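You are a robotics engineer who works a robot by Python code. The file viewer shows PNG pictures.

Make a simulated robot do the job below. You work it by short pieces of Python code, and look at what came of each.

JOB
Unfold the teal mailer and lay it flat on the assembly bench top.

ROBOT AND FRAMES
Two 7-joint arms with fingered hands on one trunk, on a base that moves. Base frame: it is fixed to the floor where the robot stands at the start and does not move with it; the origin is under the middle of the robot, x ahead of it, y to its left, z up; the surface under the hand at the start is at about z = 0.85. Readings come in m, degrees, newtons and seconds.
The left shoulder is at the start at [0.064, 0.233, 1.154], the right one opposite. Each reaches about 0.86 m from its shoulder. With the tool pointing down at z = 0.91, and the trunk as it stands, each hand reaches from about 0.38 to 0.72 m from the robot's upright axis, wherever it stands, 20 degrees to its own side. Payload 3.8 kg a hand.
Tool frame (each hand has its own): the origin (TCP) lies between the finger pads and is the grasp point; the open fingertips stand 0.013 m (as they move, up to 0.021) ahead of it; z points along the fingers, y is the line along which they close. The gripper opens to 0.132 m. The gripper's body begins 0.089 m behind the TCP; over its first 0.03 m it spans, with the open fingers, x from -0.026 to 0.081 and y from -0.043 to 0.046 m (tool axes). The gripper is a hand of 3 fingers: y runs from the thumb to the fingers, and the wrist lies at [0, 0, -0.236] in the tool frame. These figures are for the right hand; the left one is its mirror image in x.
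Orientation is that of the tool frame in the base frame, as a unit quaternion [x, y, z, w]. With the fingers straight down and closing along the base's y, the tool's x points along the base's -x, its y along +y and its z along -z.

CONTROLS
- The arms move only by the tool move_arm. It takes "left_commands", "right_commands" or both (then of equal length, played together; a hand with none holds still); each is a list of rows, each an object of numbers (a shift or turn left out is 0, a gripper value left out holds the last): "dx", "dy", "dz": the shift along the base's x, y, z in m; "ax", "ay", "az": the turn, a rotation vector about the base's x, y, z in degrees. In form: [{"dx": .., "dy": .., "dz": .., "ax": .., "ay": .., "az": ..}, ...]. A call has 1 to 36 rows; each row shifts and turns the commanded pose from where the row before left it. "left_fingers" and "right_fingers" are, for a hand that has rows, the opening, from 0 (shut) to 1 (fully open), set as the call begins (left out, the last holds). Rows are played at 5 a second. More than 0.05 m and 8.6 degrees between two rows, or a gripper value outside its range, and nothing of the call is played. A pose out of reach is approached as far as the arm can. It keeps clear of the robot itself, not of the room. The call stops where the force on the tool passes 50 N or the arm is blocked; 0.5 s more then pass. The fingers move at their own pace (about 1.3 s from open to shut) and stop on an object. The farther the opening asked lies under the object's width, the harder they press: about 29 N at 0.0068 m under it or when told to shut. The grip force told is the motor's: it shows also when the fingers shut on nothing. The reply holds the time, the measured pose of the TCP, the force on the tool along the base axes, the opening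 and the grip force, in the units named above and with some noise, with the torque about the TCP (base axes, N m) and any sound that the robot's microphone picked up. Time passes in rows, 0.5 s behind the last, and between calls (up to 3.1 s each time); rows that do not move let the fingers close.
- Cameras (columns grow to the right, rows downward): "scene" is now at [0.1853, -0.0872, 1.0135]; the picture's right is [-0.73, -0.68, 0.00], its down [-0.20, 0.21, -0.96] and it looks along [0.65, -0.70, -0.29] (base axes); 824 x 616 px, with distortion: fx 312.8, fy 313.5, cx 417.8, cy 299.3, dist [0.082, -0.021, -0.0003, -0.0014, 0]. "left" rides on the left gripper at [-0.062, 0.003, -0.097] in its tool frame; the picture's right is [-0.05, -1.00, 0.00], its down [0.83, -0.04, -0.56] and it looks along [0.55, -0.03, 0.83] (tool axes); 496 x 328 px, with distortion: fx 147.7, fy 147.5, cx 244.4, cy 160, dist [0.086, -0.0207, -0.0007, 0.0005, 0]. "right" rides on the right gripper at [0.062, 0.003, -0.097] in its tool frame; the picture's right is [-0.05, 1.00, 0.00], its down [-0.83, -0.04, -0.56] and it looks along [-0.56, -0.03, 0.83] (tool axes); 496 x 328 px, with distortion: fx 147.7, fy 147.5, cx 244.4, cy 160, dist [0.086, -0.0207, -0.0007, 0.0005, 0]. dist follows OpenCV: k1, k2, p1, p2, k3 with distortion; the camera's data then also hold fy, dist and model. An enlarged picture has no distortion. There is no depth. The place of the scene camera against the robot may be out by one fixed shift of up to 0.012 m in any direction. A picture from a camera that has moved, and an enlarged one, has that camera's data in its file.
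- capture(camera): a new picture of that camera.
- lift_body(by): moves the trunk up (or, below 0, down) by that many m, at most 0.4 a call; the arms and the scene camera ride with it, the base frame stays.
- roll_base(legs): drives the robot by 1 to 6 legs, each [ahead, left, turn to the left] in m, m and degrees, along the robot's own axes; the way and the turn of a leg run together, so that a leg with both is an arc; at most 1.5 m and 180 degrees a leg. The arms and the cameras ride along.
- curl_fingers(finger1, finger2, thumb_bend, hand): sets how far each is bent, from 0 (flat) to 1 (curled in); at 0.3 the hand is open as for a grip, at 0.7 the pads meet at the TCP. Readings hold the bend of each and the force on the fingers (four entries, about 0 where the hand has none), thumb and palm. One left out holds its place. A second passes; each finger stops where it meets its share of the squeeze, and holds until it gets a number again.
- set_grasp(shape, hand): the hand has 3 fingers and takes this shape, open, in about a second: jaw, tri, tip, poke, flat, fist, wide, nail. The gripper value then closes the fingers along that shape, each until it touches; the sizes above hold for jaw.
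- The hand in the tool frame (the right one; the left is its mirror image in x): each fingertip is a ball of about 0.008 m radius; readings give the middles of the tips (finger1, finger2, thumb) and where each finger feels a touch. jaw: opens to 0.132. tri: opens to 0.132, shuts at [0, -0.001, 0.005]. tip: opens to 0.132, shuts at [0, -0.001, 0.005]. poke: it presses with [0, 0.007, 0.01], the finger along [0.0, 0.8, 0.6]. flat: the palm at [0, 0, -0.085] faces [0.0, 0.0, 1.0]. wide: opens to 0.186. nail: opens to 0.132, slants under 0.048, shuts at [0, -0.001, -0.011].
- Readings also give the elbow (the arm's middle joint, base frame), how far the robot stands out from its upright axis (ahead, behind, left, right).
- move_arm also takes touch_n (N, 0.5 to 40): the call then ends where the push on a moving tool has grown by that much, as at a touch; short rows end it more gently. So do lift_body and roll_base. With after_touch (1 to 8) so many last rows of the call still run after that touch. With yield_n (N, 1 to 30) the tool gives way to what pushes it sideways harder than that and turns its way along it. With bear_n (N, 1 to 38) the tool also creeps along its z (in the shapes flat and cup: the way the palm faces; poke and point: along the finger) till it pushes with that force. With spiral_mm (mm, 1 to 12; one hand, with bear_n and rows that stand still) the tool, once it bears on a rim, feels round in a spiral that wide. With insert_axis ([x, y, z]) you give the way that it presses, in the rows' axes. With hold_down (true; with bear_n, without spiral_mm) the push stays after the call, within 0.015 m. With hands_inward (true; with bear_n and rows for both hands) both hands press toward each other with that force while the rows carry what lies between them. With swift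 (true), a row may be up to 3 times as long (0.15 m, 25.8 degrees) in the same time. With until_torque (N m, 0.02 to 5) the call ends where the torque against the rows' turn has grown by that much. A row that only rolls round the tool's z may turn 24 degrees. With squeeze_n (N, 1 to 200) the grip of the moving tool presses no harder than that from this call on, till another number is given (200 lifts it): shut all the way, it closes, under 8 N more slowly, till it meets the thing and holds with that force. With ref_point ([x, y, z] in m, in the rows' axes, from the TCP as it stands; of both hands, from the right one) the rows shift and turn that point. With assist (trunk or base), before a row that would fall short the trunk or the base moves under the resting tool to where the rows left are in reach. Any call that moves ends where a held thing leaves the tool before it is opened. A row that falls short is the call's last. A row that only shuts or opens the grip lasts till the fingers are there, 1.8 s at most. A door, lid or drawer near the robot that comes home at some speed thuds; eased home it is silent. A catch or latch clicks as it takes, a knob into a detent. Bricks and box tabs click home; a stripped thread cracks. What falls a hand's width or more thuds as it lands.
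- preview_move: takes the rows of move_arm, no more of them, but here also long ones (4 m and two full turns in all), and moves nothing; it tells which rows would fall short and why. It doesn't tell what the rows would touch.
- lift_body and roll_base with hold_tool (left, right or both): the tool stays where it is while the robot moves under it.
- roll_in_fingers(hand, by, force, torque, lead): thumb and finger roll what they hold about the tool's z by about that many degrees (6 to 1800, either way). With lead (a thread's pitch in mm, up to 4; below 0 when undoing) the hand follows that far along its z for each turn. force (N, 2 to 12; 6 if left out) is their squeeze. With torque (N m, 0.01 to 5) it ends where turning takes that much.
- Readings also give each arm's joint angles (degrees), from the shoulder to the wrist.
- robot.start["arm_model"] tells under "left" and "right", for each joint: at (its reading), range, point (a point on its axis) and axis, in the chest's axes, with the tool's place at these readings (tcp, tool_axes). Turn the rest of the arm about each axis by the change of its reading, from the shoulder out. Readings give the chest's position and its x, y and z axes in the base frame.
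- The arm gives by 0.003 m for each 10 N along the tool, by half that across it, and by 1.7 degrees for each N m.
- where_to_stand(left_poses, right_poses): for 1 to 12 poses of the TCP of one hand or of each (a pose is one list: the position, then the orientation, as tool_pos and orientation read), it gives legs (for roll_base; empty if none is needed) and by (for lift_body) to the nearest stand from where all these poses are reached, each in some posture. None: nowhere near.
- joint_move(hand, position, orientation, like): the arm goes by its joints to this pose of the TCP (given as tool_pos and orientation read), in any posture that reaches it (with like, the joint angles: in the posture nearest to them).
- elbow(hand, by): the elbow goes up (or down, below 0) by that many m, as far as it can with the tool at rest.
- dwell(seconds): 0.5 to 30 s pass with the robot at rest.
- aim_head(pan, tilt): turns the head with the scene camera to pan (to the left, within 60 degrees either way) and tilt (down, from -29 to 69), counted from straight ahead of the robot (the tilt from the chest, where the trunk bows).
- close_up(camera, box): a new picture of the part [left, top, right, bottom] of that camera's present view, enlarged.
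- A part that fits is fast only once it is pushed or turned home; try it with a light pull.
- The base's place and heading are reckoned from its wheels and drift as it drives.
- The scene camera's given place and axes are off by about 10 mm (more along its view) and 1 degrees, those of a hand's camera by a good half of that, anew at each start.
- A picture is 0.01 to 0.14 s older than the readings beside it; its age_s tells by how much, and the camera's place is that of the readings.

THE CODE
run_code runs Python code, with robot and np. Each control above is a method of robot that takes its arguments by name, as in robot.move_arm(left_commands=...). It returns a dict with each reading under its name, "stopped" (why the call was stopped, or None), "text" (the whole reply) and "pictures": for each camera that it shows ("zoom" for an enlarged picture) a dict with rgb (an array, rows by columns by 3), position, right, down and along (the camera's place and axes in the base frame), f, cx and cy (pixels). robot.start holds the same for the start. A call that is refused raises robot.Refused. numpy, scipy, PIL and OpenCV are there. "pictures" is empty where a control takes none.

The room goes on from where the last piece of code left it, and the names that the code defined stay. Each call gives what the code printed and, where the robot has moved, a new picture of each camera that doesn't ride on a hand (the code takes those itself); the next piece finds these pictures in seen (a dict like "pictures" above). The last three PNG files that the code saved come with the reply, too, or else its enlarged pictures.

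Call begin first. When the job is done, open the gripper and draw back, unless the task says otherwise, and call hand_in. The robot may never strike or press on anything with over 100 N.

Request:
begin()

```text
The code runs in /workdir/runs/start0.
clock: 0.0
left_tool_pos: [0.3, -0.0455, 1.1056]
left_orientation: [0.0, 1.0, -0.001, 0.0]
left_wrist_force: [1.1, -1.0, -0.2]
left_moment: [0.01, -0.02, -0.01]
left_grip_width: 0.132
left_grip_force: 0.2
left_shape: jaw
left_bend: [0.3, 0.3, 0.3]
left_finger forces: [0.1, 0.1, 0.0, 0.0, 0.0, 0.1]
left_fingertips: [[-0.012, 0.0746, 0.005], [0.0127, 0.0746, 0.0058], [0.0003, -0.0755, 0.0031]]
left_joint angles: [125.6, 33.5, -58.7, 108.5, -64.8, 101.0, 18.0]
left_elbow: [0.3659, 0.2375, 1.2729]
right_tool_pos: [0.3552, -0.4525, 1.1404]
right_orientation: [0.001, 1.0, 0.0, 0.0]
right_wrist_force: [0.7, -0.5, -0.5]
right_moment: [0.03, 0.01, 0.0]
right_grip_width: 0.1319
right_grip_force: 0.0
right_shape: jaw
right_bend: [0.3, 0.3, 0.3]
right_finger forces: [0.1, 0.0, 0.1, 0.1, 0.0, 0.0]
right_fingertips: [[0.0121, 0.0738, 0.0053], [-0.0121, 0.0751, 0.005], [-0.0003, -0.0749, 0.0031]]
right_joint angles: [20.9, 109.0, 27.8, 99.1, -65.4, 114.1, 114.9]
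right_elbow: [0.0992, -0.5391, 1.2419]
trunk travel left (down, up): [-0.433, 0.049]
robot x, y, heading: [0.0003, 0.0035, 0.2]
stands out: [0.437, 0.28, 0.312, 0.611]
chest position: [0.0182, -0.0013, 1.1362]
chest axes: [[0.9478, 0.0, -0.319], [0.0, 1.0, 0.0], [0.319, 0.0, 0.9478]]
head pan, tilt: [-47.0, 16.9]
at 0 s; pictures: scene
```

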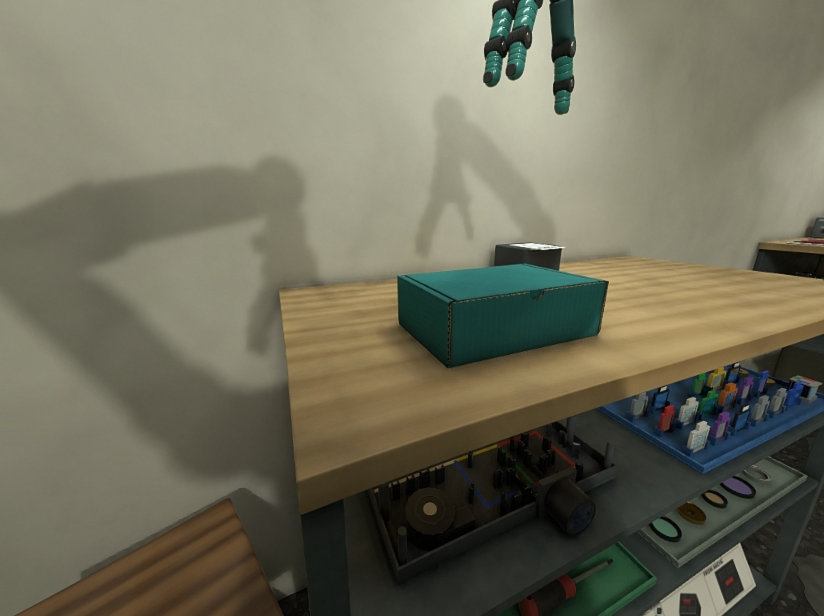

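```python
import numpy as np, cv2
from PIL import Image
print(robot.start.keys())
s=robot.start['pictures']['scene']
print({k:v for k,v in s.items() if k!='rgb'})
r=robot.close_up(camera='scene',box=[380,220,630,390])
z=r['pictures']['zoom']; print({k:v for k,v in z.items() if k!='rgb'}, z['rgb'].shape)
Image.fromarray(z['rgb']).save('z.png')
for c in ['left','right']:
    p=robot.capture(camera=c)['pictures'][c]
    Image.fromarray(p['rgb']).resize((992,656),Image.LANCZOS).save(c+'.png')
    print({k:v for k,v in p.items() if k!='rgb'})
print(robot.start['arm_model'])
```

```text
dict_keys(['stopped', 'text', 'clock', 'left_tool_pos', 'left_orientation', 'left_wrist_force', 'left_moment', 'left_grip_width', 'left_grip_force', 'left_shape', 'left_bend', 'left_finger forces', 'left_fingertips', 'left_joint angles', 'left_elbow', 'right_tool_pos', 'right_orientation', 'right_wrist_force', 'right_moment', 'right_grip_width', 'right_grip_force', 'right_shape', 'right_bend', 'right_finger forces', 'right_fingertips', 'right_joint angles', 'right_elbow', 'trunk travel left (down, up)', 'robot x, y, heading', 'stands out', 'chest position', 'chest axes', 'head pan, tilt', 'pictures', 'arm_model'])
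{'position': array([ 0.1853, -0.0872,  1.0135]), 'right': array([-0.731 , -0.6824,  0.    ]), 'down': array([-0.1987,  0.2129, -0.9567]), 'along': array([ 0.6528, -0.6993, -0.2912]), 'f': 312.8, 'cx': 417.8, 'cy': 299.3, 'fy': 313.5, 'dist': array([ 0.082 , -0.021 , -0.0003, -0.0014,  0.    ]), 'model': 'radial', 'age_s': 0.11}
{'position': array([ 0.1853, -0.0872,  1.0135]), 'right': array([-0.731 , -0.6824,  0.    ]), 'down': array([-0.1987,  0.2129, -0.9567]), 'along': array([ 0.6528, -0.6993, -0.2912]), 'f': 1056.6, 'cx': 127.3, 'cy': 287.6, 'age_s': 0.11} (613, 824, 3)
{'position': array([ 0.364 , -0.041 ,  1.2018]), 'right': array([ 0.0503, -0.9987, -0.    ]), 'down': array([-0.8309, -0.0418,  0.5549]), 'along': array([-0.5541, -0.0279, -0.832 ]), 'f': 147.7, 'cx': 244.4, 'cy': 160.0, 'fy': 147.5, 'dist': array([ 0.086 , -0.0207, -0.0007,  0.0005,  0.    ]), 'model': 'radial', 'age_s': 0.123}
{'position': array([ 0.2908, -0.4499,  1.2372]), 'right': array([0.0518, 0.9987, 0.0023]), 'down': array([ 0.8308, -0.0443,  0.5548]), 'along': array([ 0.5542, -0.0268, -0.832 ]), 'f': 147.7, 'cx': 244.4, 'cy': 160.0, 'fy': 147.5, 'dist': array([ 0.086 , -0.0207, -0.0007,  0.0005,  0.    ]), 'model': 'radial', 'age_s': 0.118}
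{'left': {'at': [125.63, 33.54, -58.73, 108.49, -64.78, 100.97, 18.03], 'range': [[-66.0, 170.0], [-23.0, 147.0], [-147.0, 147.0], [2.0, 144.0], [-164.0, 164.0], [-115.0, 115.0], [-172.0, 172.0]], 'point': [[0.02, 0.1739, 0.0], [0.0366, 0.2334, 0.0308], [0.112, 0.2434, 0.0905], [0.2849, 0.2388, 0.2385], [0.2726, 0.1439, 0.2666], [0.202, -0.0451, 0.2835], [0.2196, -0.0451, 0.2314]], 'axis': [[0.0, -0.9553, -0.2955], [-0.5825, -0.2402, 0.7765], [-0.7799, -0.1039, -0.6172], [0.6167, -0.2956, -0.7296], [0.3485, 0.9336, -0.0836], [0.9013, -0.3093, 0.3032], [-0.3189, 0.0, 0.9478]], 'slides': [False, False, False, False, False, False, False], 'tcp': [0.2774, -0.0451, 0.0595], 'tool_axes': [[-0.9478, -0.0003, -0.3189], [-0.0002, 1.0, -0.0001], [0.3189, 0.0, -0.9478]]}, 'right': {'at': [20.88, 109.0, 27.78, 99.12, -65.39, 114.15, 114.87], 'range': [[-66.0, 170.0], [-23.0, 147.0], [-147.0, 147.0], [2.0, 144.0], [-164.0, 164.0], [-115.0, 115.0], [-172.0, 172.0]], 'point': [[0.02, -0.1739, 0.0], [0.0273, -0.2425, 0.0013], [0.0262, -0.334, 0.0326], [0.0432, -0.5406, 0.1267], [0.1082, -0.5306, 0.2016], [0.2406, -0.4532, 0.3336], [0.2582, -0.4531, 0.2815]], 'axis': [[0.0, -0.9553, 0.2955], [-0.9343, -0.1053, -0.3405], [-0.0113, -0.9461, 0.3236], [-0.7506, 0.2218, 0.6224], [0.6541, 0.3829, 0.6524], [-0.3977, 0.9077, -0.134], [0.3196, 0.0002, -0.9476]], 'slides': [False, False, False, False, False, False, False], 'tcp': [0.3161, -0.4531, 0.1097], 'tool_axes': [[-0.9476, 0.0009, -0.3196], [0.0008, 1.0, 0.0005], [0.3196, 0.0002, -0.9476]]}}
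at 0 s; pictures: z.png, left.png, right.png
```

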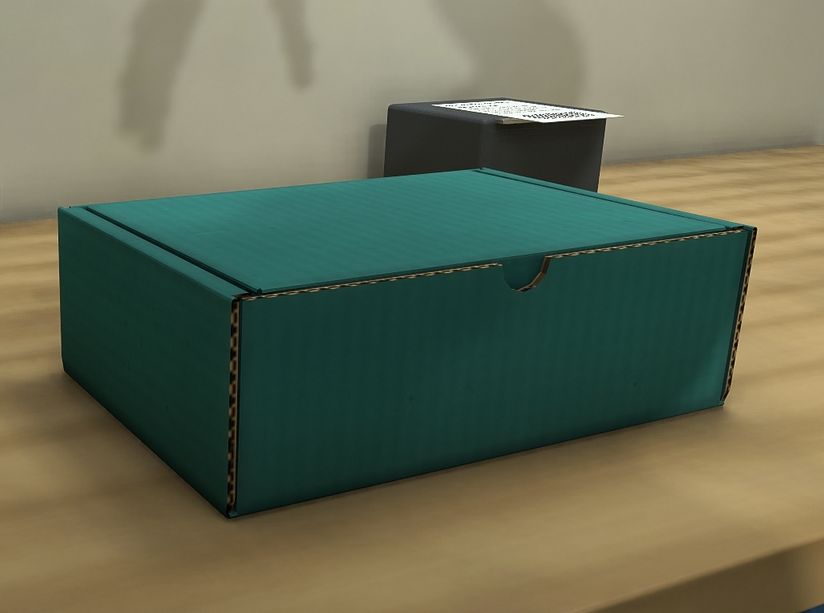

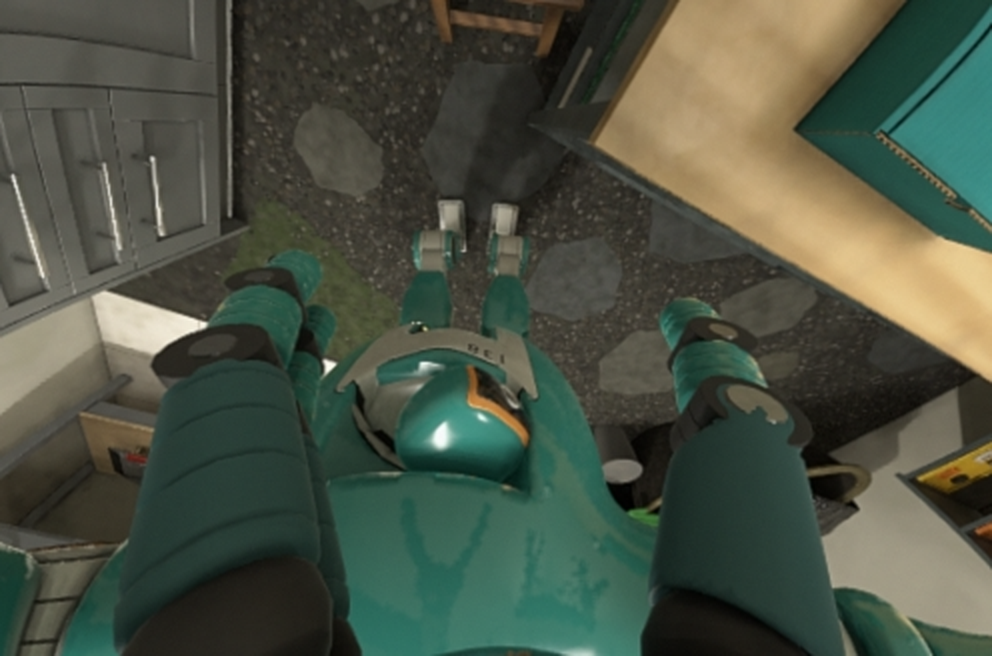

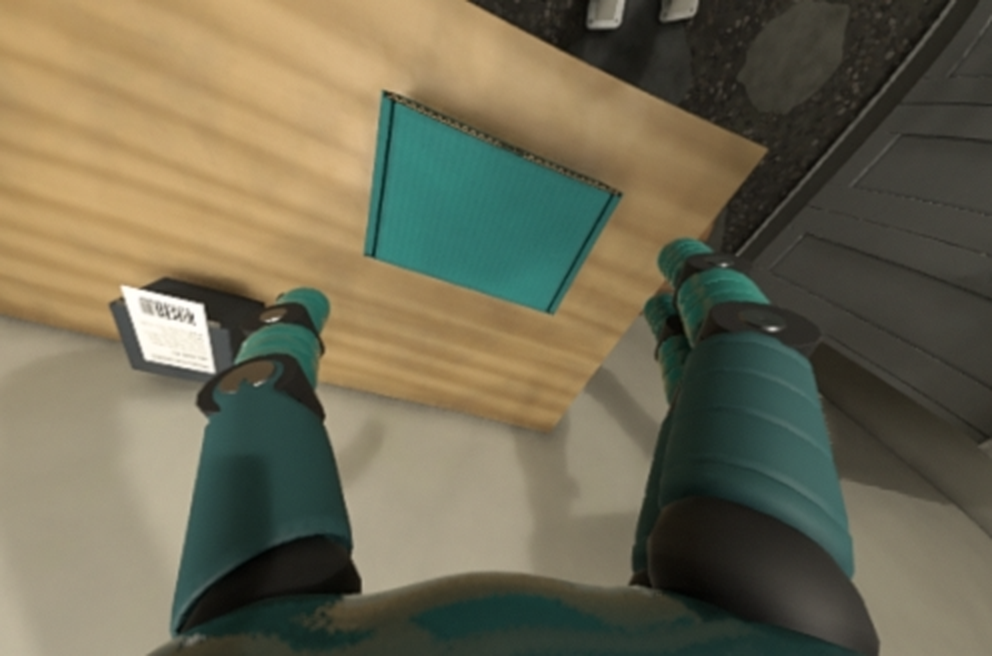

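```python
from scipy.spatial.transform import Rotation as Rot
np.set_printoptions(precision=4,suppress=True)
def Kof(p):
    return np.array([[p['f'],0,p['cx']],[0,p.get('fy',p['f']),p['cy']],[0,0,1.]]), np.array(p.get('dist',np.zeros(5)),float)
def ray(p,u,v):
    K,d=Kof(p)
    x=cv2.undistortPointsIter(np.array([[[u,v]]],float),K,d,None,None,(3,100,1e-9))[0,0]
    r=x[0]*np.array(p['right'])+x[1]*np.array(p['down'])+np.array(p['along'])
    return np.array(p['position']),r/np.linalg.norm(r)
def onz(p,u,v,z):
    o,r=ray(p,u,v); return o+r*(z-o[2])/r[2]
def proj(p,P):
    P=np.atleast_2d(P)-p['position']
    c=np.stack([P@p['right'],P@p['down'],P@p['along']],1)
    K,d=Kof(p)
    return cv2.projectPoints(c,np.zeros(3),np.zeros(3),K,d)[0][:,0]
def tri(*obs):
    A=np.zeros((3,3));b=np.zeros(3);L=[]
    for p,u,v in obs:
        o,r=ray(p,u,v);M=np.eye(3)-np.outer(r,r);A+=M;b+=M@o;L.append((o,M))
    X=np.linalg.solve(A,b)
    return X,[round(float(np.linalg.norm(M@(X-o))),4) for o,M in L]
def cap(c,name=None,s=2):
    p=robot.capture(camera=c)['pictures'][c]
    im=Image.fromarray(p['rgb'])
    if c!='scene': im=im.resize((496*s,328*s),Image.LANCZOS)
    im.save((name or c)+'.png'); return p
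def zoom(c,box,name='z'):
    p=robot.close_up(camera=c,box=box)['pictures']['zoom']
    Image.fromarray(p['rgb']).save(name+'.png'); return p
z0=z; s0=s
R0=robot.capture(camera='right')['pictures']['right']
L0=robot.capture(camera='left')['pictures']['left']
print('FL top',tri((z0,236,297),(R0,621/2,194/2),(L0,880/2,134/2)))
print('FR top',tri((z0,755,227),(R0,385/2,91/2)))
print('BL top',tri((z0,59,207),(R0,554/2,314/2)))
print('BR top',tri((z0,483,168),(R0,365/2,255/2)))
print('FL bot',tri((z0,229,517),(L0,795/2,130/2)))
print('bench corner',tri((s0,298,484),(R0,767/2,150/2),(L0,593/2,141/2)))
print('bench back corner',tri((s0,279,290),(R0,554/2,431/2)))
for uv in [(298,484),(279,290),(823,329),(632,256),(823,278)]: print(uv,onz(s0,*uv,0.85))
for uv in [(229,517),(724,404),(63,370)]: print(uv,onz(z0,*uv,0.85))
```

```text
FL top (array([ 0.3607, -0.3257,  0.9251]), [0.0048, 0.0019, 0.0051])
FR top (array([ 0.2739, -0.5331,  0.9197]), [0.0031, 0.0031])
BL top (array([ 0.4964, -0.3778,  0.9195]), [0.0013, 0.0013])
BR top (array([ 0.4115, -0.5938,  0.9161]), [0.0018, 0.0018])
FL bot (array([ 0.3624, -0.3276,  0.8504]), [0.0035, 0.0035])
bench corner (array([ 0.3457, -0.1485,  0.8478]), [0.003, 0.0023, 0.0037])
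bench back corner (array([ 0.8225, -0.3475,  0.8484]), [0.0077, 0.0077])
(298, 484) [ 0.3436 -0.1509  0.85  ]
(279, 290) [ 0.7923 -0.3403  0.85  ]
(823, 329) [ 0.0767 -0.742   0.85  ]
(632, 256) [ 0.3792 -1.2705  0.85  ]
(823, 278) [ 0.0298 -1.1766  0.85  ]
(229, 517) [ 0.362  -0.3227  0.85  ]
(724, 404) [ 0.2752 -0.5247  0.85  ]
(63, 370) [ 0.49   -0.3738  0.85  ]
at 0 s; pictures: none, as the robot has not moved
```

```python
r=robot.aim_head(pan=-60,tilt=50); a=cap('scene','a')
r=robot.aim_head(pan=0,tilt=55); b=cap('scene','b')
r=robot.aim_head(pan=-47,tilt=17)
print(r['text'])
zz=zoom('scene',[505,275,575,320],'z')
```

```text
clock: 4.3
left_tool_pos: [0.3, -0.0455, 1.1055]
left_orientation: [0.0, 1.0, -0.001, 0.0]
left_wrist_force: [-0.5, -0.5, 0.2]
left_moment: [0.03, 0.03, 0.01]
left_grip_width: 0.132
left_grip_force: 0.1
left_shape: jaw
left_bend: [0.3, 0.3, 0.3]
left_finger forces: [0.0, 0.1, 0.1, 0.0, 0.1, 0.1]
left_fingertips: [[-0.012, 0.0746, 0.005], [0.0127, 0.0746, 0.0058], [0.0003, -0.0755, 0.0031]]
left_joint angles: [125.6, 33.5, -58.7, 108.5, -64.8, 101.0, 18.0]
left_elbow: [0.3659, 0.2375, 1.2729]
right_tool_pos: [0.3552, -0.4525, 1.1404]
right_orientation: [0.001, 1.0, 0.0, 0.0]
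right_wrist_force: [-0.2, 0.5, -0.1]
right_moment: [0.0, 0.01, 0.02]
right_grip_width: 0.1319
right_grip_force: 0.0
right_shape: jaw
right_bend: [0.3, 0.3, 0.3]
right_finger forces: [0.1, 0.1, 0.1, 0.1, 0.0, 0.1]
right_fingertips: [[0.0121, 0.0738, 0.0053], [-0.0121, 0.0751, 0.005], [-0.0003, -0.0749, 0.0031]]
right_joint angles: [20.9, 109.0, 27.8, 99.1, -65.4, 114.1, 114.9]
right_elbow: [0.0992, -0.5391, 1.2419]
trunk travel left (down, up): [-0.433, 0.049]
robot x, y, heading: [0.0003, 0.0035, 0.2]
stands out: [0.437, 0.28, 0.312, 0.611]
chest position: [0.0182, -0.0013, 1.1362]
chest axes: [[0.9478, 0.0, -0.319], [0.0, 1.0, 0.0], [0.319, 0.0, 0.9478]]
head pan, tilt: [-45.9, 17.0]
at 4 s; pictures: scene, a.png, b.png, z.png
```

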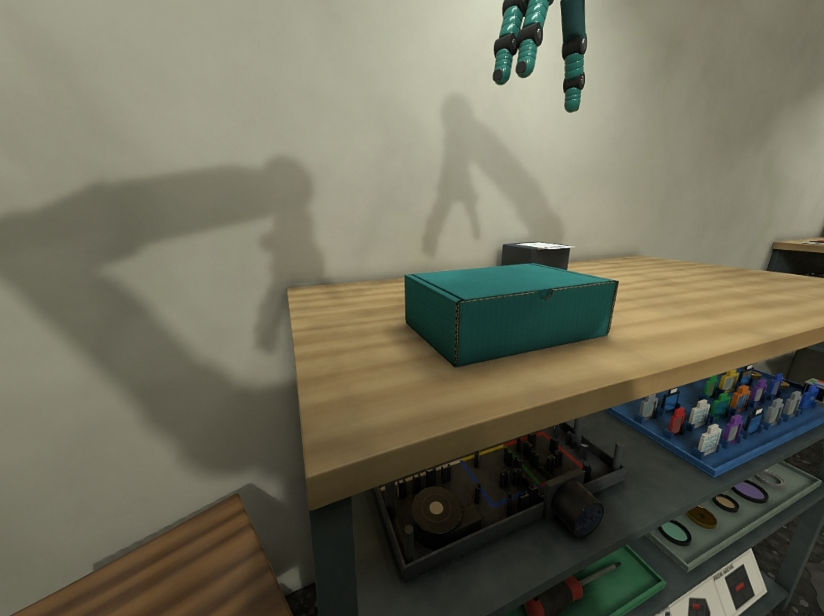

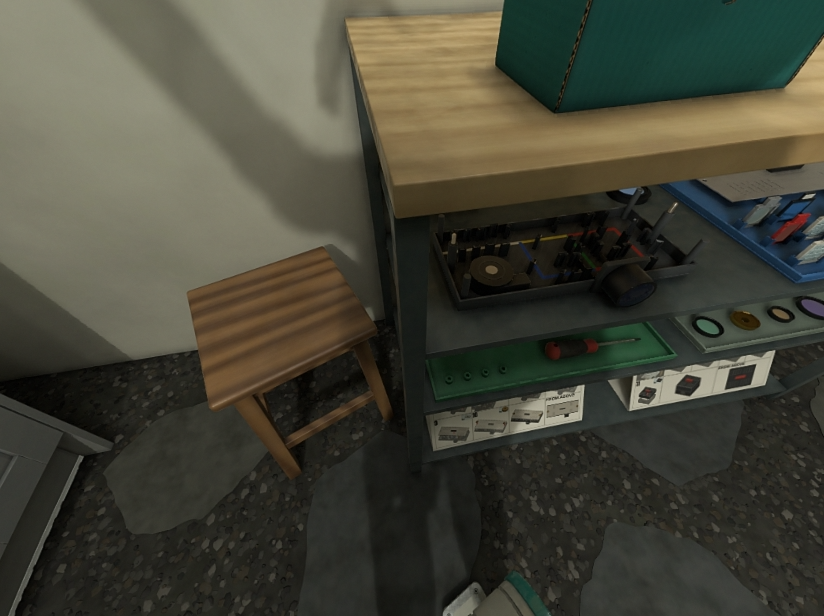

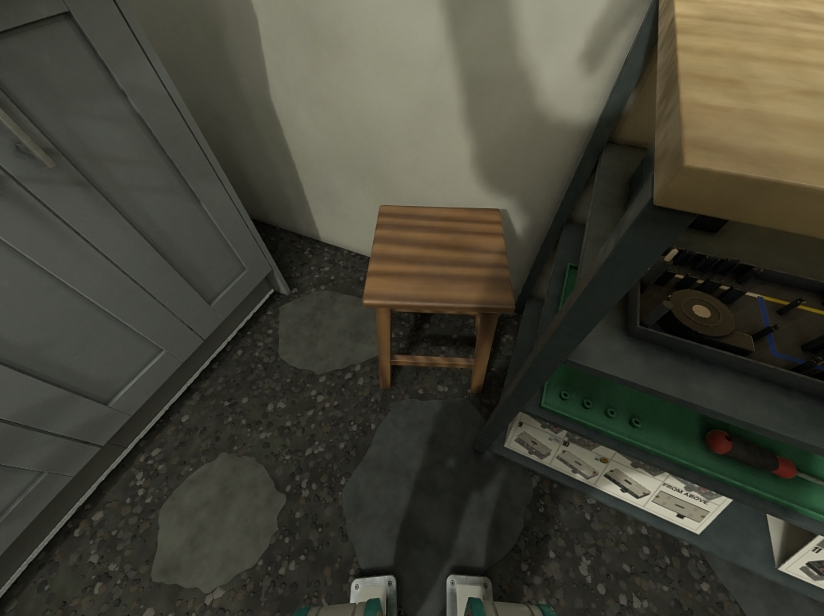

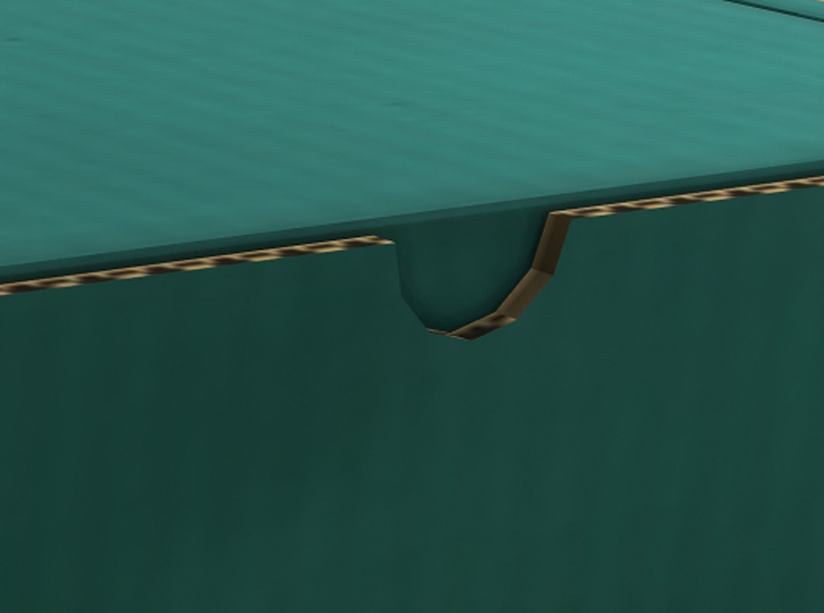

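```python
r=robot.aim_head(pan=-60,tilt=50)
zoom('scene',[420,370,600,460],'a')
zoom('scene',[605,335,785,425],'b')
```

```text
at 6 s; pictures: scene, a.png, b.png
```

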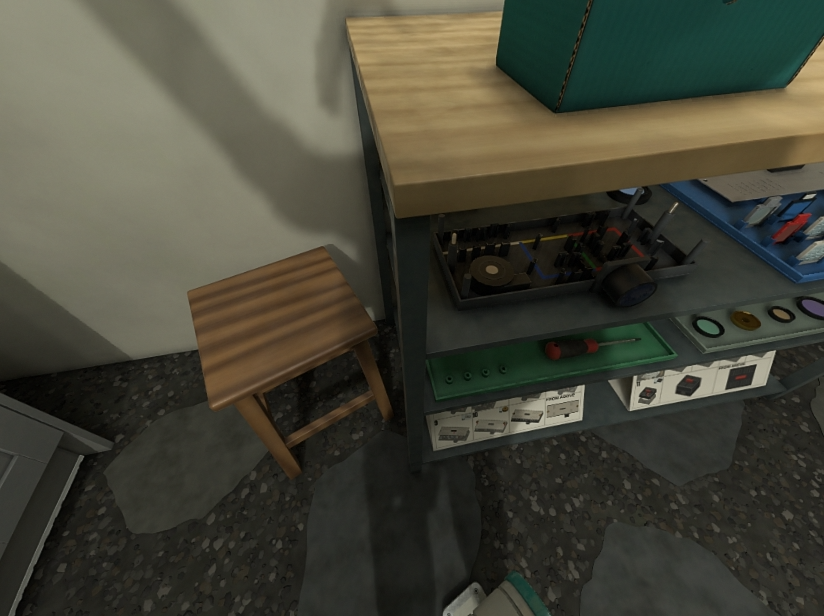

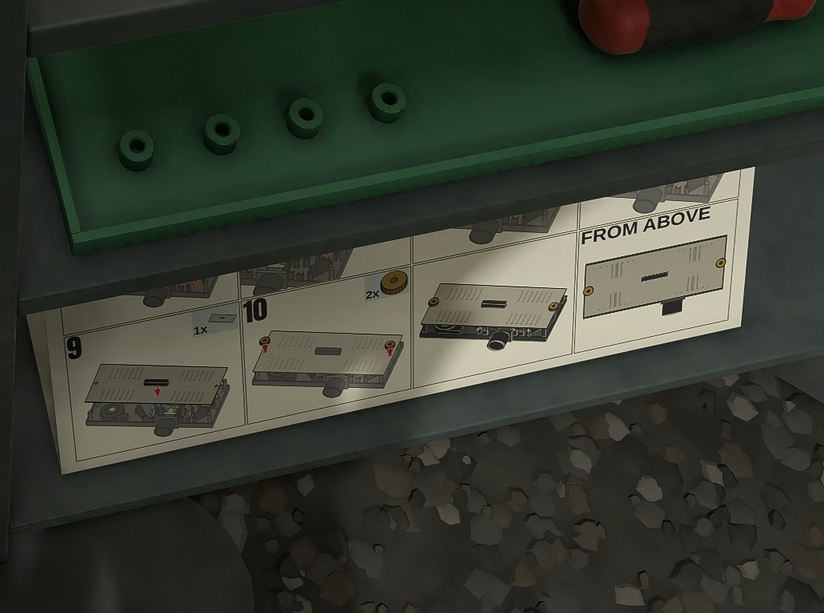

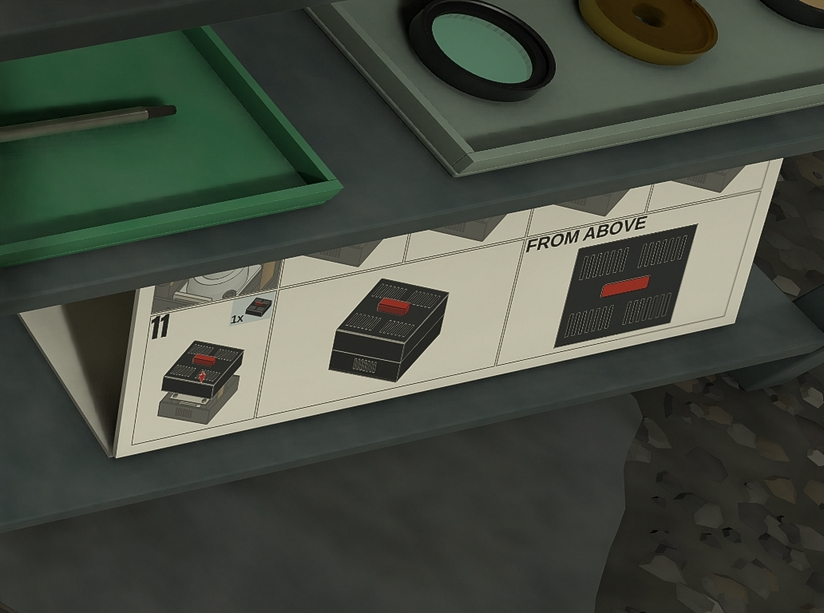

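```python
def brief(r,h=('left','right')):
    o=f"t={r['clock']} stop={r['stopped']}"
    for k in h:
        o+=f"\n {k}: p={np.array(r[k+'_tool_pos'])} F={r[k+'_wrist_force']} M={r[k+'_moment']} w={r[k+'_grip_width']} ff={r[k+'_finger forces']}"
    for l in r['text'].split('\n'):
        if 'sound' in l.lower() or 'heard' in l.lower(): o+='\n '+l
    print(o)
r=robot.roll_base(legs=[[0,0,-24],[0,-0.26,0]])
print(r['text'])
r=robot.aim_head(pan=0,tilt=15)
```

```text
clock: 9.9
left_tool_pos: [0.1517, -0.4023, 1.1049]
left_orientation: [0.209, 0.978, 0.0, 0.001]
left_wrist_force: [-0.2, 0.0, 0.0]
left_moment: [0.0, 0.05, 0.04]
left_grip_width: 0.132
left_grip_force: 0.0
left_shape: jaw
left_bend: [0.3, 0.3, 0.3]
left_finger forces: [0.0, 0.1, 0.0, 0.1, 0.0, 0.0]
left_fingertips: [[-0.012, 0.0746, 0.005], [0.0127, 0.0746, 0.0058], [0.0003, -0.0755, 0.0031]]
left_joint angles: [125.6, 33.5, -58.7, 108.5, -64.8, 101.0, 18.0]
left_elbow: [0.3248, -0.1679, 1.2704]
right_tool_pos: [0.0333, -0.7954, 1.1398]
right_orientation: [0.21, 0.978, 0.0, 0.001]
right_wrist_force: [0.2, 0.8, 0.5]
right_moment: [0.0, 0.0, 0.02]
right_grip_width: 0.1319
right_grip_force: 0.1
right_shape: jaw
right_bend: [0.3, 0.3, 0.3]
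right_finger forces: [0.0, 0.0, 0.0, 0.0, 0.0, 0.0]
right_fingertips: [[0.0121, 0.0738, 0.0053], [-0.0121, 0.0751, 0.005], [-0.0003, -0.0749, 0.0031]]
right_joint angles: [20.9, 109.0, 27.8, 99.1, -65.4, 114.1, 114.9]
right_elbow: [-0.2362, -0.7701, 1.2422]
trunk travel left (down, up): [-0.433, 0.049]
robot x, y, heading: [-0.1033, -0.2353, -24.2]
stands out: [0.437, 0.28, 0.313, 0.61]
chest position: [-0.0873, -0.2452, 1.1368]
chest axes: [[0.8647, -0.3881, -0.319], [0.4093, 0.9124, -0.0004], [0.2912, -0.1302, 0.9478]]
head pan, tilt: [-34.3, 49.9]
at 11 s; pictures: scene
```

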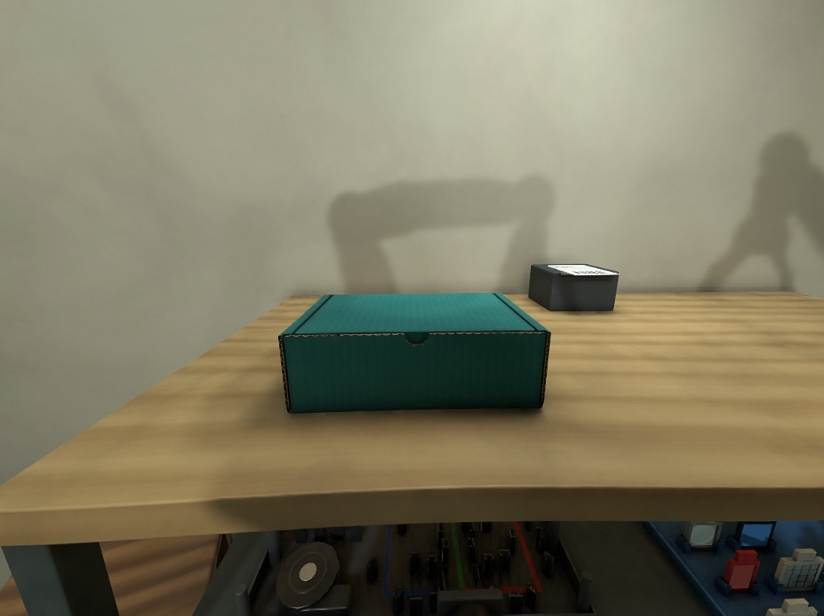

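```python
r=robot.lift_body(by=0.045); print(r['text'])
r=robot.aim_head(pan=0,tilt=20)
S1=cap('scene','a')
Z1=zoom('scene',[260,270,570,450],'z')
print(S1['position'],S1['along'])
```

```text
clock: 12.5
left_tool_pos: [0.1524, -0.4039, 1.1498]
left_orientation: [0.209, 0.978, 0.001, -0.003]
left_wrist_force: [0.2, 0.1, 0.4]
left_moment: [0.02, 0.0, 0.01]
left_grip_width: 0.132
left_grip_force: 0.1
left_shape: jaw
left_bend: [0.3, 0.3, 0.3]
left_finger forces: [0.0, 0.0, 0.1, 0.0, 0.0, 0.1]
left_fingertips: [[-0.012, 0.0746, 0.005], [0.0127, 0.0746, 0.0058], [0.0003, -0.0755, 0.0031]]
left_joint angles: [113.7, 30.8, -57.9, 103.1, -67.7, 102.9, 12.0]
left_elbow: [0.2963, -0.1539, 1.3085]
right_tool_pos: [0.0345, -0.7972, 1.1852]
right_orientation: [0.208, 0.978, -0.001, -0.002]
right_wrist_force: [0.5, -0.3, 0.0]
right_moment: [0.04, 0.01, 0.0]
right_grip_width: 0.1319
right_grip_force: 0.0
right_shape: jaw
right_bend: [0.3, 0.3, 0.3]
right_finger forces: [0.1, 0.0, 0.1, 0.0, 0.1, 0.1]
right_fingertips: [[0.0121, 0.0738, 0.0053], [-0.0121, 0.0751, 0.005], [-0.0003, -0.0749, 0.0031]]
right_joint angles: [5.5, 133.7, 6.9, 92.3, -46.6, 90.5, 98.0]
right_elbow: [-0.2455, -0.693, 1.3972]
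trunk travel left (down, up): [-0.478, 0.004]
robot x, y, heading: [-0.1032, -0.2357, -24.2]
stands out: [0.404, 0.28, 0.315, 0.544]
chest position: [-0.116, -0.2332, 1.1807]
chest axes: [[0.9024, -0.4047, -0.148], [0.4092, 0.9124, 0.0003], [0.1349, -0.0609, 0.989]]
head pan, tilt: [0.0, 15.1]
[ 0.102  -0.3308  1.0688] [ 0.8573 -0.3855 -0.3413]
at 14 s; pictures: scene, a.png, z.png
```

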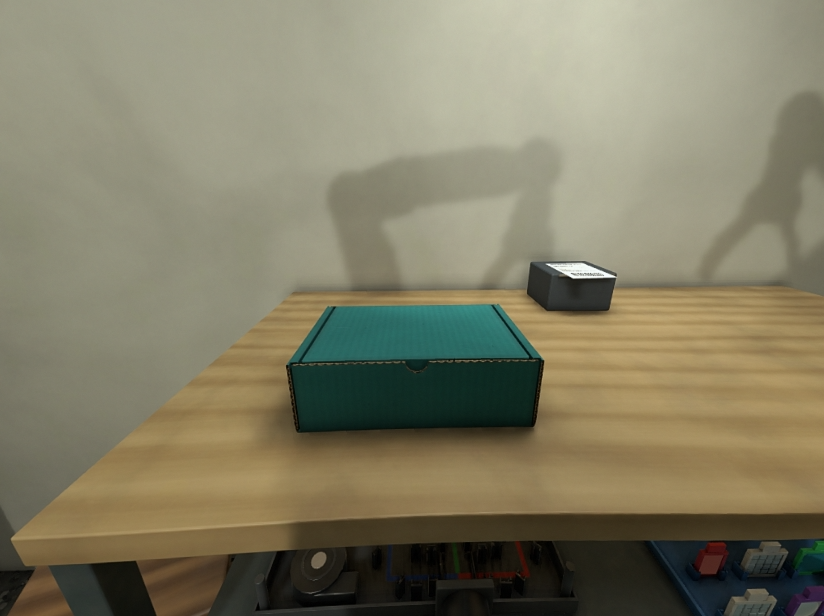

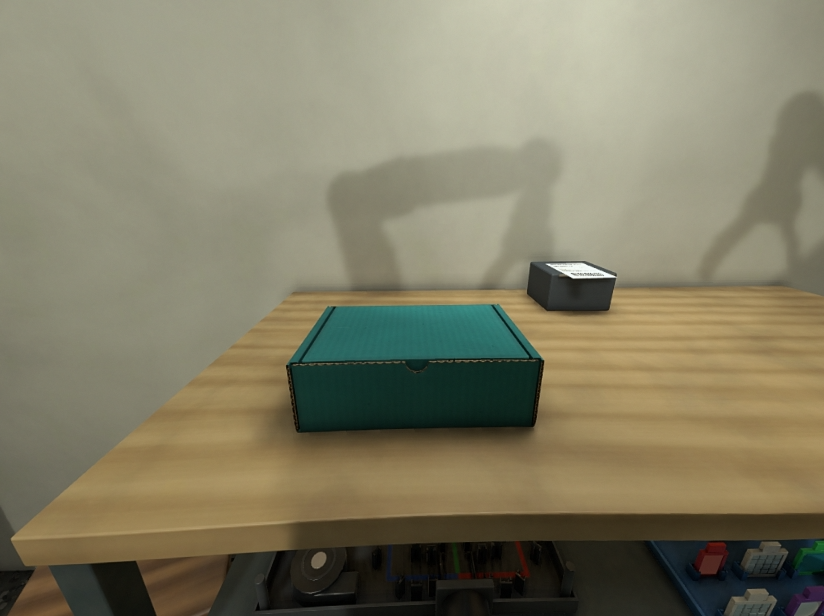

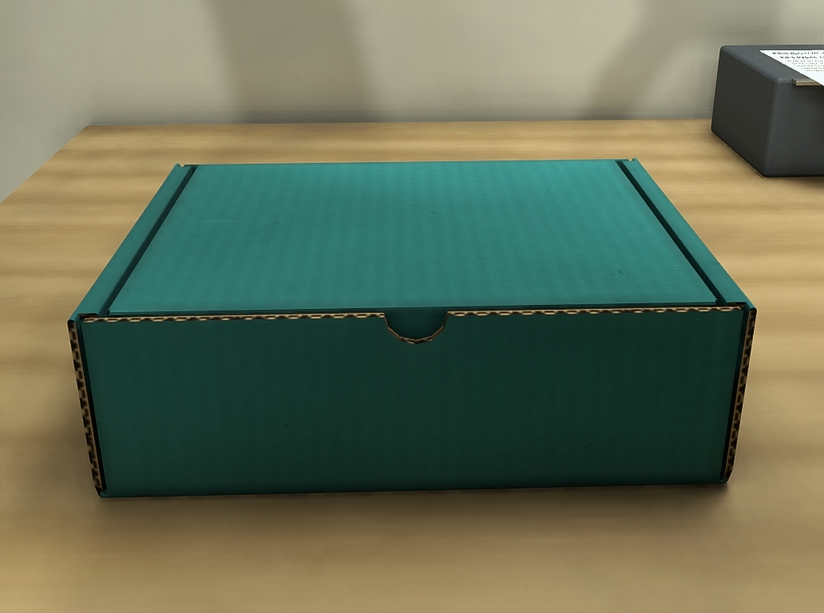

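```python
O=np.array([-0.1032,-0.2357,0]); RW=Rot.from_euler('z',-24.2,degrees=True).as_matrix()
def W(P): return (np.array(P)-O)@RW
def B(P): return np.array(P)@RW.T+O
def wz(p,u,v,z): return W(onz(p,u,v,z))
def wtri(*o):
    X,e=tri(*o); return W(X),e
def wproj(p,P): return proj(p,B(np.atleast_2d(P)))
last=r
def pose(h,r=None):
    r=r or last
    return W(r[h+'_tool_pos']), RW.T@Rot.from_quat(r[h+'_orientation']).as_matrix()
def tips(h,r=None):
    r=r or last
    p,R=pose(h,r); return p+np.array(r[h+'_fingertips'])@R.T
def ori(z,y):
    z=np.array(z,float);z/=np.linalg.norm(z);y=np.array(y,float);y-=z*(y@z);y/=np.linalg.norm(y)
    return np.stack([np.cross(y,z),y,z],1)
def show(r=None,h=('left','right')):
    r=r or last
    o=f"t={r['clock']} stop={r['stopped']}"
    for k in h:
        p,R=pose(k,r)
        o+=f"\n {k}: p={p} z={R[:,2].round(2)} y={R[:,1].round(2)} F={(np.array(r[k+'_wrist_force'])@RW).round(1)} w={r[k+'_grip_width']} ff={r[k+'_finger forces']} q={np.round(r[k+'_joint angles']).astype(int).tolist()}"
    known=('clock','left_','right_','trunk','robot x','stands','chest','head')
    for l in r['text'].split('\n'):
        if not l.startswith(known): o+='\n  # '+l
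    print(o)
def mkrows(p0,R0,wps,ns):
    rows=[]
    for (p1,R1),n in zip(wps,ns):
        d=RW@(np.array(p1)-p0)/n; a=RW@Rot.from_matrix(R1@R0.T).as_rotvec(degrees=True)/n
        rows+=[dict(dx=float(d[0]),dy=float(d[1]),dz=float(d[2]),ax=float(a[0]),ay=float(a[1]),az=float(a[2]))]*n
        p0,R0=np.array(p1),R1
    return rows
def plan(L,R,step,astep):
    st={};wp={}
    for h,w in (('left',L),('right',R)):
        if w is None: continue
        if isinstance(w,tuple): w=[w]
        p0,R0=pose(h); st[h]=(p0,R0); out=[]
        for p,Rm in w:
            p0=p0 if p is None else np.array(p,float); R0=R0 if Rm is None else Rm; out.append((p0,R0))
        wp[h]=out
    m=max(len(w) for w in wp.values())
    for h in wp: wp[h]+= [wp[h][-1]]*(m-len(wp[h]))
    ns=[1]*m
    for h in wp:
        p0,R0=st[h]
        for i,(p,Rm) in enumerate(wp[h]):
            ns[i]=max(ns[i],int(np.ceil(np.linalg.norm(p-p0)/step-1e-6)),int(np.ceil(np.degrees(Rot.from_matrix(Rm@R0.T).magnitude())/astep-1e-6)))
            p0,R0=p,Rm
    return {h+'_commands':mkrows(*st[h],wp[h],ns) for h in wp}
def go(L=None,R=None,step=0.03,astep=7,still=0,q=False,**kw):
    global last
    c=plan(L,R,step,astep)
    for k in c: c[k]=c[k]+[dict(dx=0.)]*still
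    n=len(next(iter(c.values())))
    for i in range(0,n,36):
        last=robot.move_arm(**{k:v[i:i+36] for k,v in c.items()},**kw)
        if last['stopped']: break
    if not q: show(h=[h for h,w in (('left',L),('right',R)) if w is not None])
    return last
def prev(L=None,R=None):
    c=plan(L,R,0.06,15)
    print(robot.preview_move(**c)['text'])
def do(name,**kw):
    global last
    last=getattr(robot,name)(**kw); return last
def quat(R): return Rot.from_matrix(RW@R).as_quat().tolist()
def jm(h,p,R,like=None):
    kw={} if like is None else dict(like=list(like))
    do('joint_move',hand=h,position=B(p).tolist(),orientation=quat(R),**kw); show(h=[h])
show()
for n,uv in dict(FLb=(100,497),FRb=(729,484)).items(): print(n,wz(Z1,*uv,0.85))
for n,uv in dict(FL=(70,320),FR=(755,309),BL=(177,165),BR=(636,159),notchL=(386,314),notchR=(447,312),lidFL=(110,311),lidFR=(715,301)).items(): print(n,wz(Z1,*uv,0.921))
for n,uv in dict(bFL=(10,539),bBL=(292,292),bBR=(785,286),bF=(420,514),bF2=(820,513),prFL=(547,310),prFR=(610,310),prBL=(527,294)).items(): print(n,wz(S1,*uv,0.85))
for P in ([ 0.3607, -0.3257,  0.9251],[ 0.2739, -0.5331,  0.9197],[ 0.4964, -0.3778,  0.9195],[ 0.4115, -0.5938,  0.9161]): print(W(P))
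print(W(S1['position']))
```

```text
t=13.6 stop=None
 left: p=[ 0.3011 -0.0471  1.149 ] z=[-0.  0. -1.] y=[-0.  1.  0.] F=[-0.   0.5 -0.4] w=0.132 ff=[0.0, 0.1, 0.1, 0.0, 0.0, 0.1] q=[114, 31, -58, 103, -68, 103, 12]
 right: p=[ 0.3526 -0.4548  1.1852] z=[-0. -0. -1.] y=[-0.  1. -0.] F=[0.4 0.3 0.3] w=0.1319 ff=[0.1, 0.0, 0.1, 0.0, 0.0, 0.0] q=[6, 134, 7, 92, -47, 90, 98]
FLb [0.4653 0.1098 0.85  ]
FRb [ 0.4717 -0.1147  0.85  ]
FL [0.4668 0.111  0.921 ]
FR [ 0.4736 -0.1151  0.921 ]
BL [0.6063 0.1134 0.921 ]
BR [ 0.6144 -0.1094  0.921 ]
notchL [0.4705 0.008  0.921 ]
notchR [ 0.4717 -0.0122  0.921 ]
lidFL [0.4724 0.0998 0.921 ]
lidFR [ 0.4788 -0.1035  0.921 ]
bFL [0.3783 0.2588 0.85  ]
bBL [0.8748 0.2686 0.85  ]
bBR [ 0.9118 -0.7962  0.85  ]
bF [ 0.3878 -0.0043  0.85  ]
bF2 [ 0.395  -0.2822  0.85  ]
prFL [ 0.7707 -0.2423  0.85  ]
prFR [ 0.7712 -0.3549  0.85  ]
prBL [ 0.8616 -0.2355  0.85  ]
[0.46   0.1081 0.9251]
[ 0.4659 -0.1167  0.9197]
[0.6052 0.1162 0.9195]
[ 0.6163 -0.1156  0.9161]
[ 0.2262 -0.0026  1.0688]
at 14 s; pictures: none, as the robot has not moved
```

```python
go(L=([0.40,0.22,1.12],None),R=([0.50,-0.10,1.06],None))
do('aim_head',pan=-10,tilt=0)
ims=[]
for sh in ['jaw','poke','flat','nail','tip','fist']:
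    do('set_grasp',shape=sh,hand='right')
    print(sh,last['right_fingertips'],last['right_bend'],last['right_grip_width'])
    p=robot.capture(camera='scene')['pictures']['scene']
    c=wproj(p,[0.5,-0.1,1.12])[0]
    zz=robot.close_up(camera='scene',box=[int(c[0]-140),int(c[1]-105),int(c[0]+140),int(c[1]+105)])['pictures']['zoom']
    ims.append(cv2.resize(zz['rgb'],(560,420),interpolation=cv2.INTER_AREA))
Image.fromarray(np.vstack([np.hstack(ims[:3]),np.hstack(ims[3:])])).save('a.png')
```

```text
t=16.0 stop=None
 left: p=[0.3627 0.1243 1.1307] z=[-0.  0. -1.] y=[-0.  1.  0.] F=[ 0.8 -0.6 -1.1] w=0.132 ff=[0.0, 0.1, 0.0, 0.1, 0.0, 0.0] q=[104, 60, -61, 113, -67, 102, -10]
 right: p=[ 0.4428 -0.241   1.1089] z=[ 0.  0. -1.] y=[0. 1. 0.] F=[0.1 0.5 0.9] w=0.1319 ff=[0.0, 0.0, 0.0, 0.0, 0.1, 0.0] q=[-64, 147, 89, 90, -66, 91, 135]
  # right hand out of reach, approached as far as the arm can: row 9 (row 9: joint 1, 2 at its end (1 is at the shoulder); short by 0.016 m and 0.0 degrees)
  # left joints allow a turn about the tool's z of: [160.0, -190.0]
  # right joints allow a turn about the tool's z of: [30.0, -300.0]
jaw [[0.0121, 0.0738, 0.0053], [-0.0121, 0.0751, 0.005], [-0.0003, -0.0749, 0.0031]] [0.3, 0.3, 0.3] 0.1319
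poke [[0.0122, 0.0148, -0.0181], [-0.0122, 0.0152, -0.0179], [-0.0002, 0.0267, -0.0138]] [0.73, 0.73, 1.0] 0.0
flat [[0.0116, 0.0133, 0.0137], [-0.0124, 0.0118, 0.0141], [0.0001, 0.0205, 0.0042]] [0.63, 0.63, 0.16] 0.0
nail [[0.0124, 0.0726, 0.0074], [-0.0121, 0.0723, 0.0054], [-0.0002, -0.0691, 0.0067]] [0.31, 0.31, 0.3] 0.132
tip [[0.0123, 0.0729, 0.005], [-0.0125, 0.0736, 0.0055], [-0.0007, -0.0755, 0.0044]] [0.3, 0.3, 0.3] 0.1318
fist [[0.0119, -0.0341, -0.0747], [-0.0121, -0.0348, -0.0751], [0.0005, 0.0096, -0.0047]] [1.0, 1.0, 0.92] 0.0
at 24 s; pictures: scene, a.png
```

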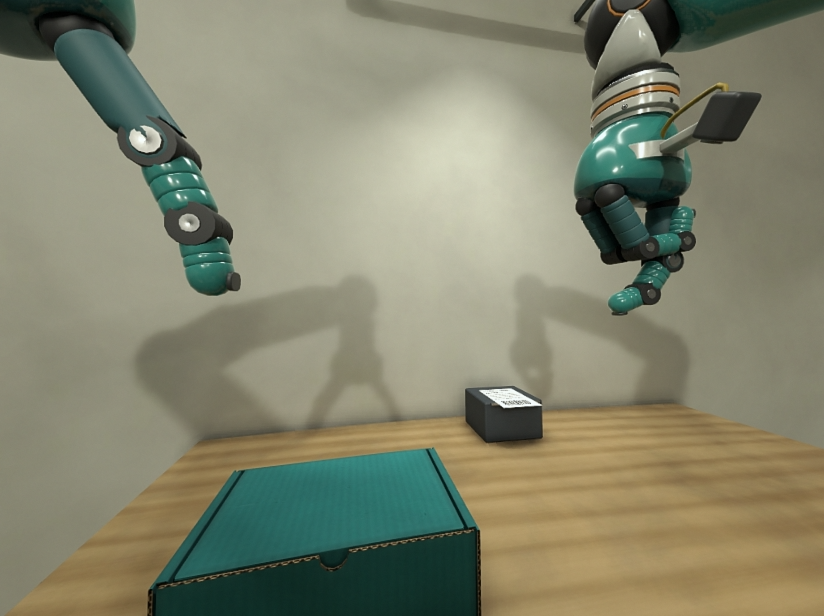

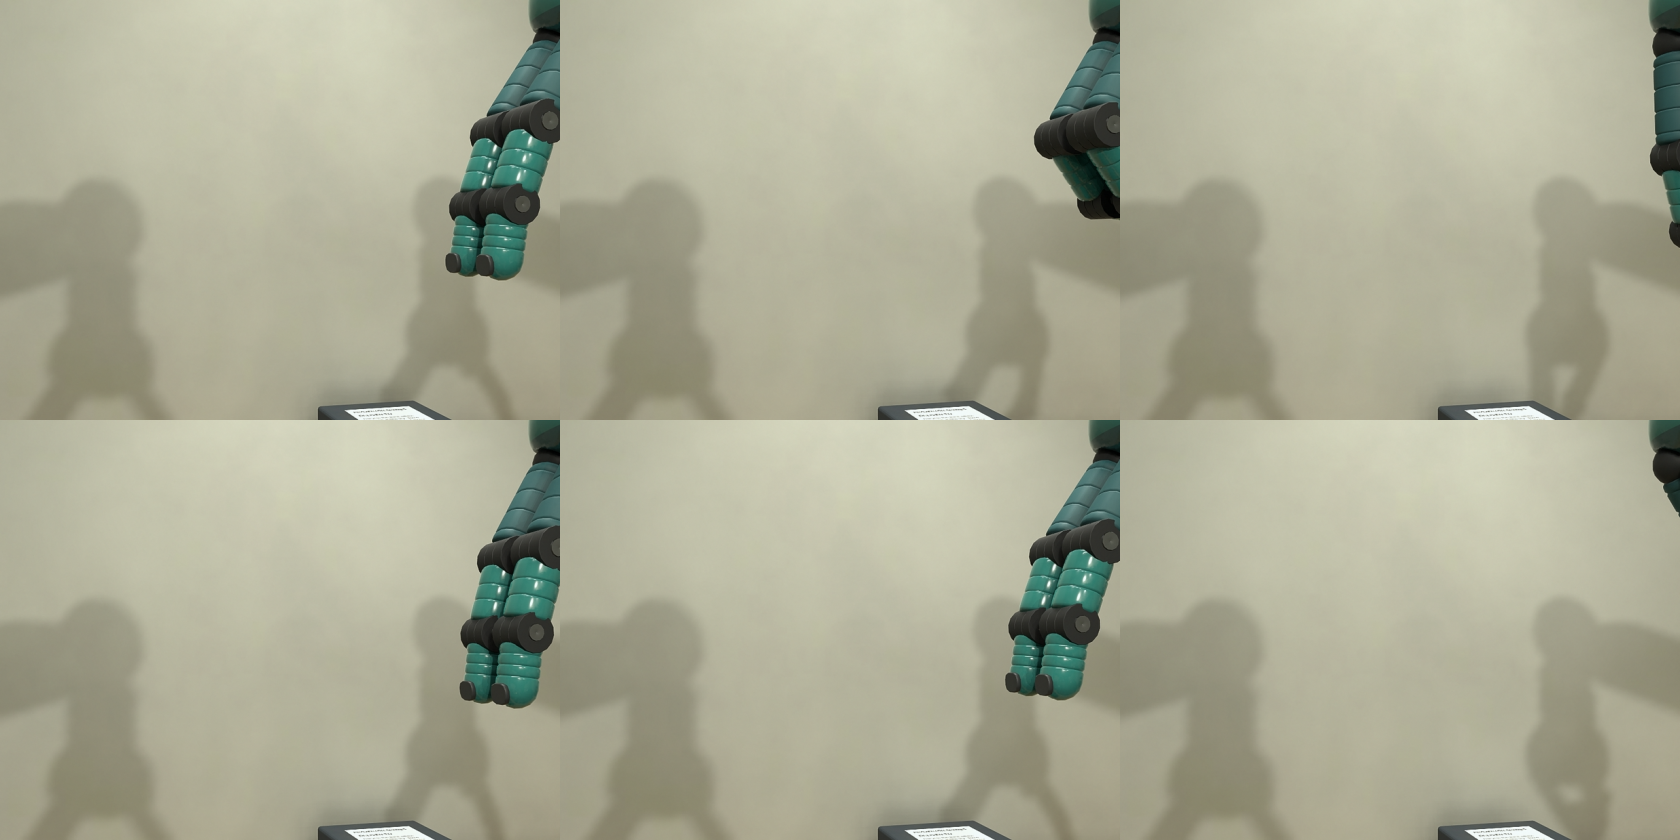

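```python
do('set_grasp',shape='jaw',hand='right')
AM=robot.start['arm_model']
def chest(r=None):
    r=r or last
    return W(r['chest position']), RW.T@np.array(r['chest axes']).T
def fk(h,q,ch=None):
    m=AM[h]; cp,cR=ch or chest()
    Rm=np.eye(3);t=np.zeros(3);pts=[];axs=[]
    for i in range(7):
        a=np.array(m['axis'][i]);p=np.array(m['point'][i])
        pts.append(Rm@p+t);axs.append(Rm@a)
        Ri=Rot.from_rotvec(a/np.linalg.norm(a)*np.radians(q[i]-m['at'][i])).as_matrix()
        t=Rm@(p-Ri@p)+t;Rm=Rm@Ri
    P=Rm@np.array(m['tcp'])+t;Rt=Rm@np.array(m['tool_axes']).T
    return cR@P+cp,cR@Rt,np.array(pts)@cR.T+cp,np.array(axs)@cR.T
for h in ('left','right'):
    P,Rt,pts,ax=fk(h,last[h+'_joint angles']); print(P,pose(h)[0],np.abs(Rt-pose(h)[1]).max()); print(pts, W(last[h+'_elbow']))
from scipy.optimize import least_squares
def ik(h,p,R,q0=None,n=12,ch=None,seed=0):
    rg=np.array(AM[h]['range']);mid=rg.mean(1);hw=(rg[:,1]-rg[:,0])/2
    rs=np.random.RandomState(seed);out=[]
    def f(q,w):
        P,Rt,_,_=fk(h,q,ch)
        return np.r_[(P-p)*100,Rot.from_matrix(Rt@R.T).as_rotvec()*20,w*((q-mid)/hw)**3]
    for k in range(n):
        s=np.array(q0,float) if (q0 is not None and k==0) else mid+hw*rs.uniform(-.7,.7,7)
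        s=np.clip(s,rg[:,0]+1,rg[:,1]-1)
        x=least_squares(f,s,bounds=(rg[:,0],rg[:,1]),args=(0.15,),max_nfev=60,x_scale=30)
        e=np.linalg.norm(x.fun[:6])
        if e<0.3 and not any(np.abs(x.x-o[1]).max()<12 for o in out):
            out.append((float(np.min(np.minimum(x.x-rg[:,0],rg[:,1]-x.x))),x.x,fk(h,x.x,ch)[2][3]))
    out.sort(key=lambda o:-o[0]); return out
def pik(h,p,R,**k):
    for m,q,e in ik(h,np.array(p),R,**k): print('  ',h,round(m),q.round().astype(int).tolist(),'elbow',e.round(2))
print(chest())
print('down'); pik('right',[0.54,-0.1,0.93],ori([0,0,-1],[0,1,0]))
print('down, y fwd'); pik('right',[0.54,-0.0,0.93],ori([0,0,-1],[1,0,0]))
print('tilt in'); pik('right',[0.47,0,0.92],ori([0.3,0.5,-0.8],[1,0,0]))
```

```text
[0.363  0.1239 1.1304] [0.3628 0.1243 1.1304] 0.001975154710256945
[[0.0047 0.1708 1.1781]
 [0.0277 0.2324 1.1994]
 [0.1002 0.2906 1.2257]
 [0.2847 0.4033 1.2969]
 [0.3278 0.3185 1.3269]
 [0.3631 0.1232 1.3668]
 [0.3631 0.1234 1.3118]] [0.2868 0.403  1.2975]
[ 0.4432 -0.2413  1.1091] [ 0.4432 -0.2402  1.1096] 0.0017142669122452098
[[ 0.005  -0.177   1.1781]
 [-0.0115 -0.2427  1.1914]
 [ 0.0497 -0.3059  1.2313]
 [ 0.2137 -0.4329  1.3252]
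 [ 0.2998 -0.3848  1.34  ]
 [ 0.4429 -0.2419  1.3454]
 [ 0.443  -0.2417  1.2904]] [ 0.2153 -0.4329  1.3263]
(array([-0.0149, -0.0031,  1.1809]), array([[ 0.9902, -0.0007,  0.14  ],
       [ 0.0006,  1.    ,  0.0001],
       [-0.14  ,  0.    ,  0.9902]]))
down
   right 35 [96, 39, -84, 74, 97, -80, -37] elbow [ 0.34 -0.32  1.21]
   right 30 [104, 39, -98, 74, -72, 72, 142] elbow [ 0.34 -0.31  1.25]
down, y fwd
   right 37 [102, 24, -91, 60, -76, 78, -124] elbow [ 0.35 -0.23  1.22]
   right 34 [99, 24, -84, 60, 98, -81, 56] elbow [ 0.35 -0.23  1.21]
   right 24 [91, 21, -67, 60, 82, -91, 56] elbow [ 0.35 -0.23  1.16]
   right 0 [76, -23, 30, 59, -30, -115, 10] elbow [ 0.27 -0.06  1.06]
tilt in
   right 33 [61, 42, -52, 111, 61, -67, 78] elbow [ 0.28 -0.39  1.06]
   right 33 [65, 44, -56, 111, -118, 63, -99] elbow [ 0.29 -0.4   1.08]
   right 33 [70, 47, -64, 111, 64, -57, 84] elbow [ 0.3  -0.4   1.11]
   right 33 [77, 50, -72, 111, -114, 51, -93] elbow [ 0.3  -0.4   1.14]
   right 33 [91, 52, -91, 111, 68, -38, 95] elbow [ 0.31 -0.39  1.21]
   right 26 [46, 22, -27, 110, 47, -89, 62] elbow [ 0.24 -0.32  0.96]
at 25 s; pictures: scene
```

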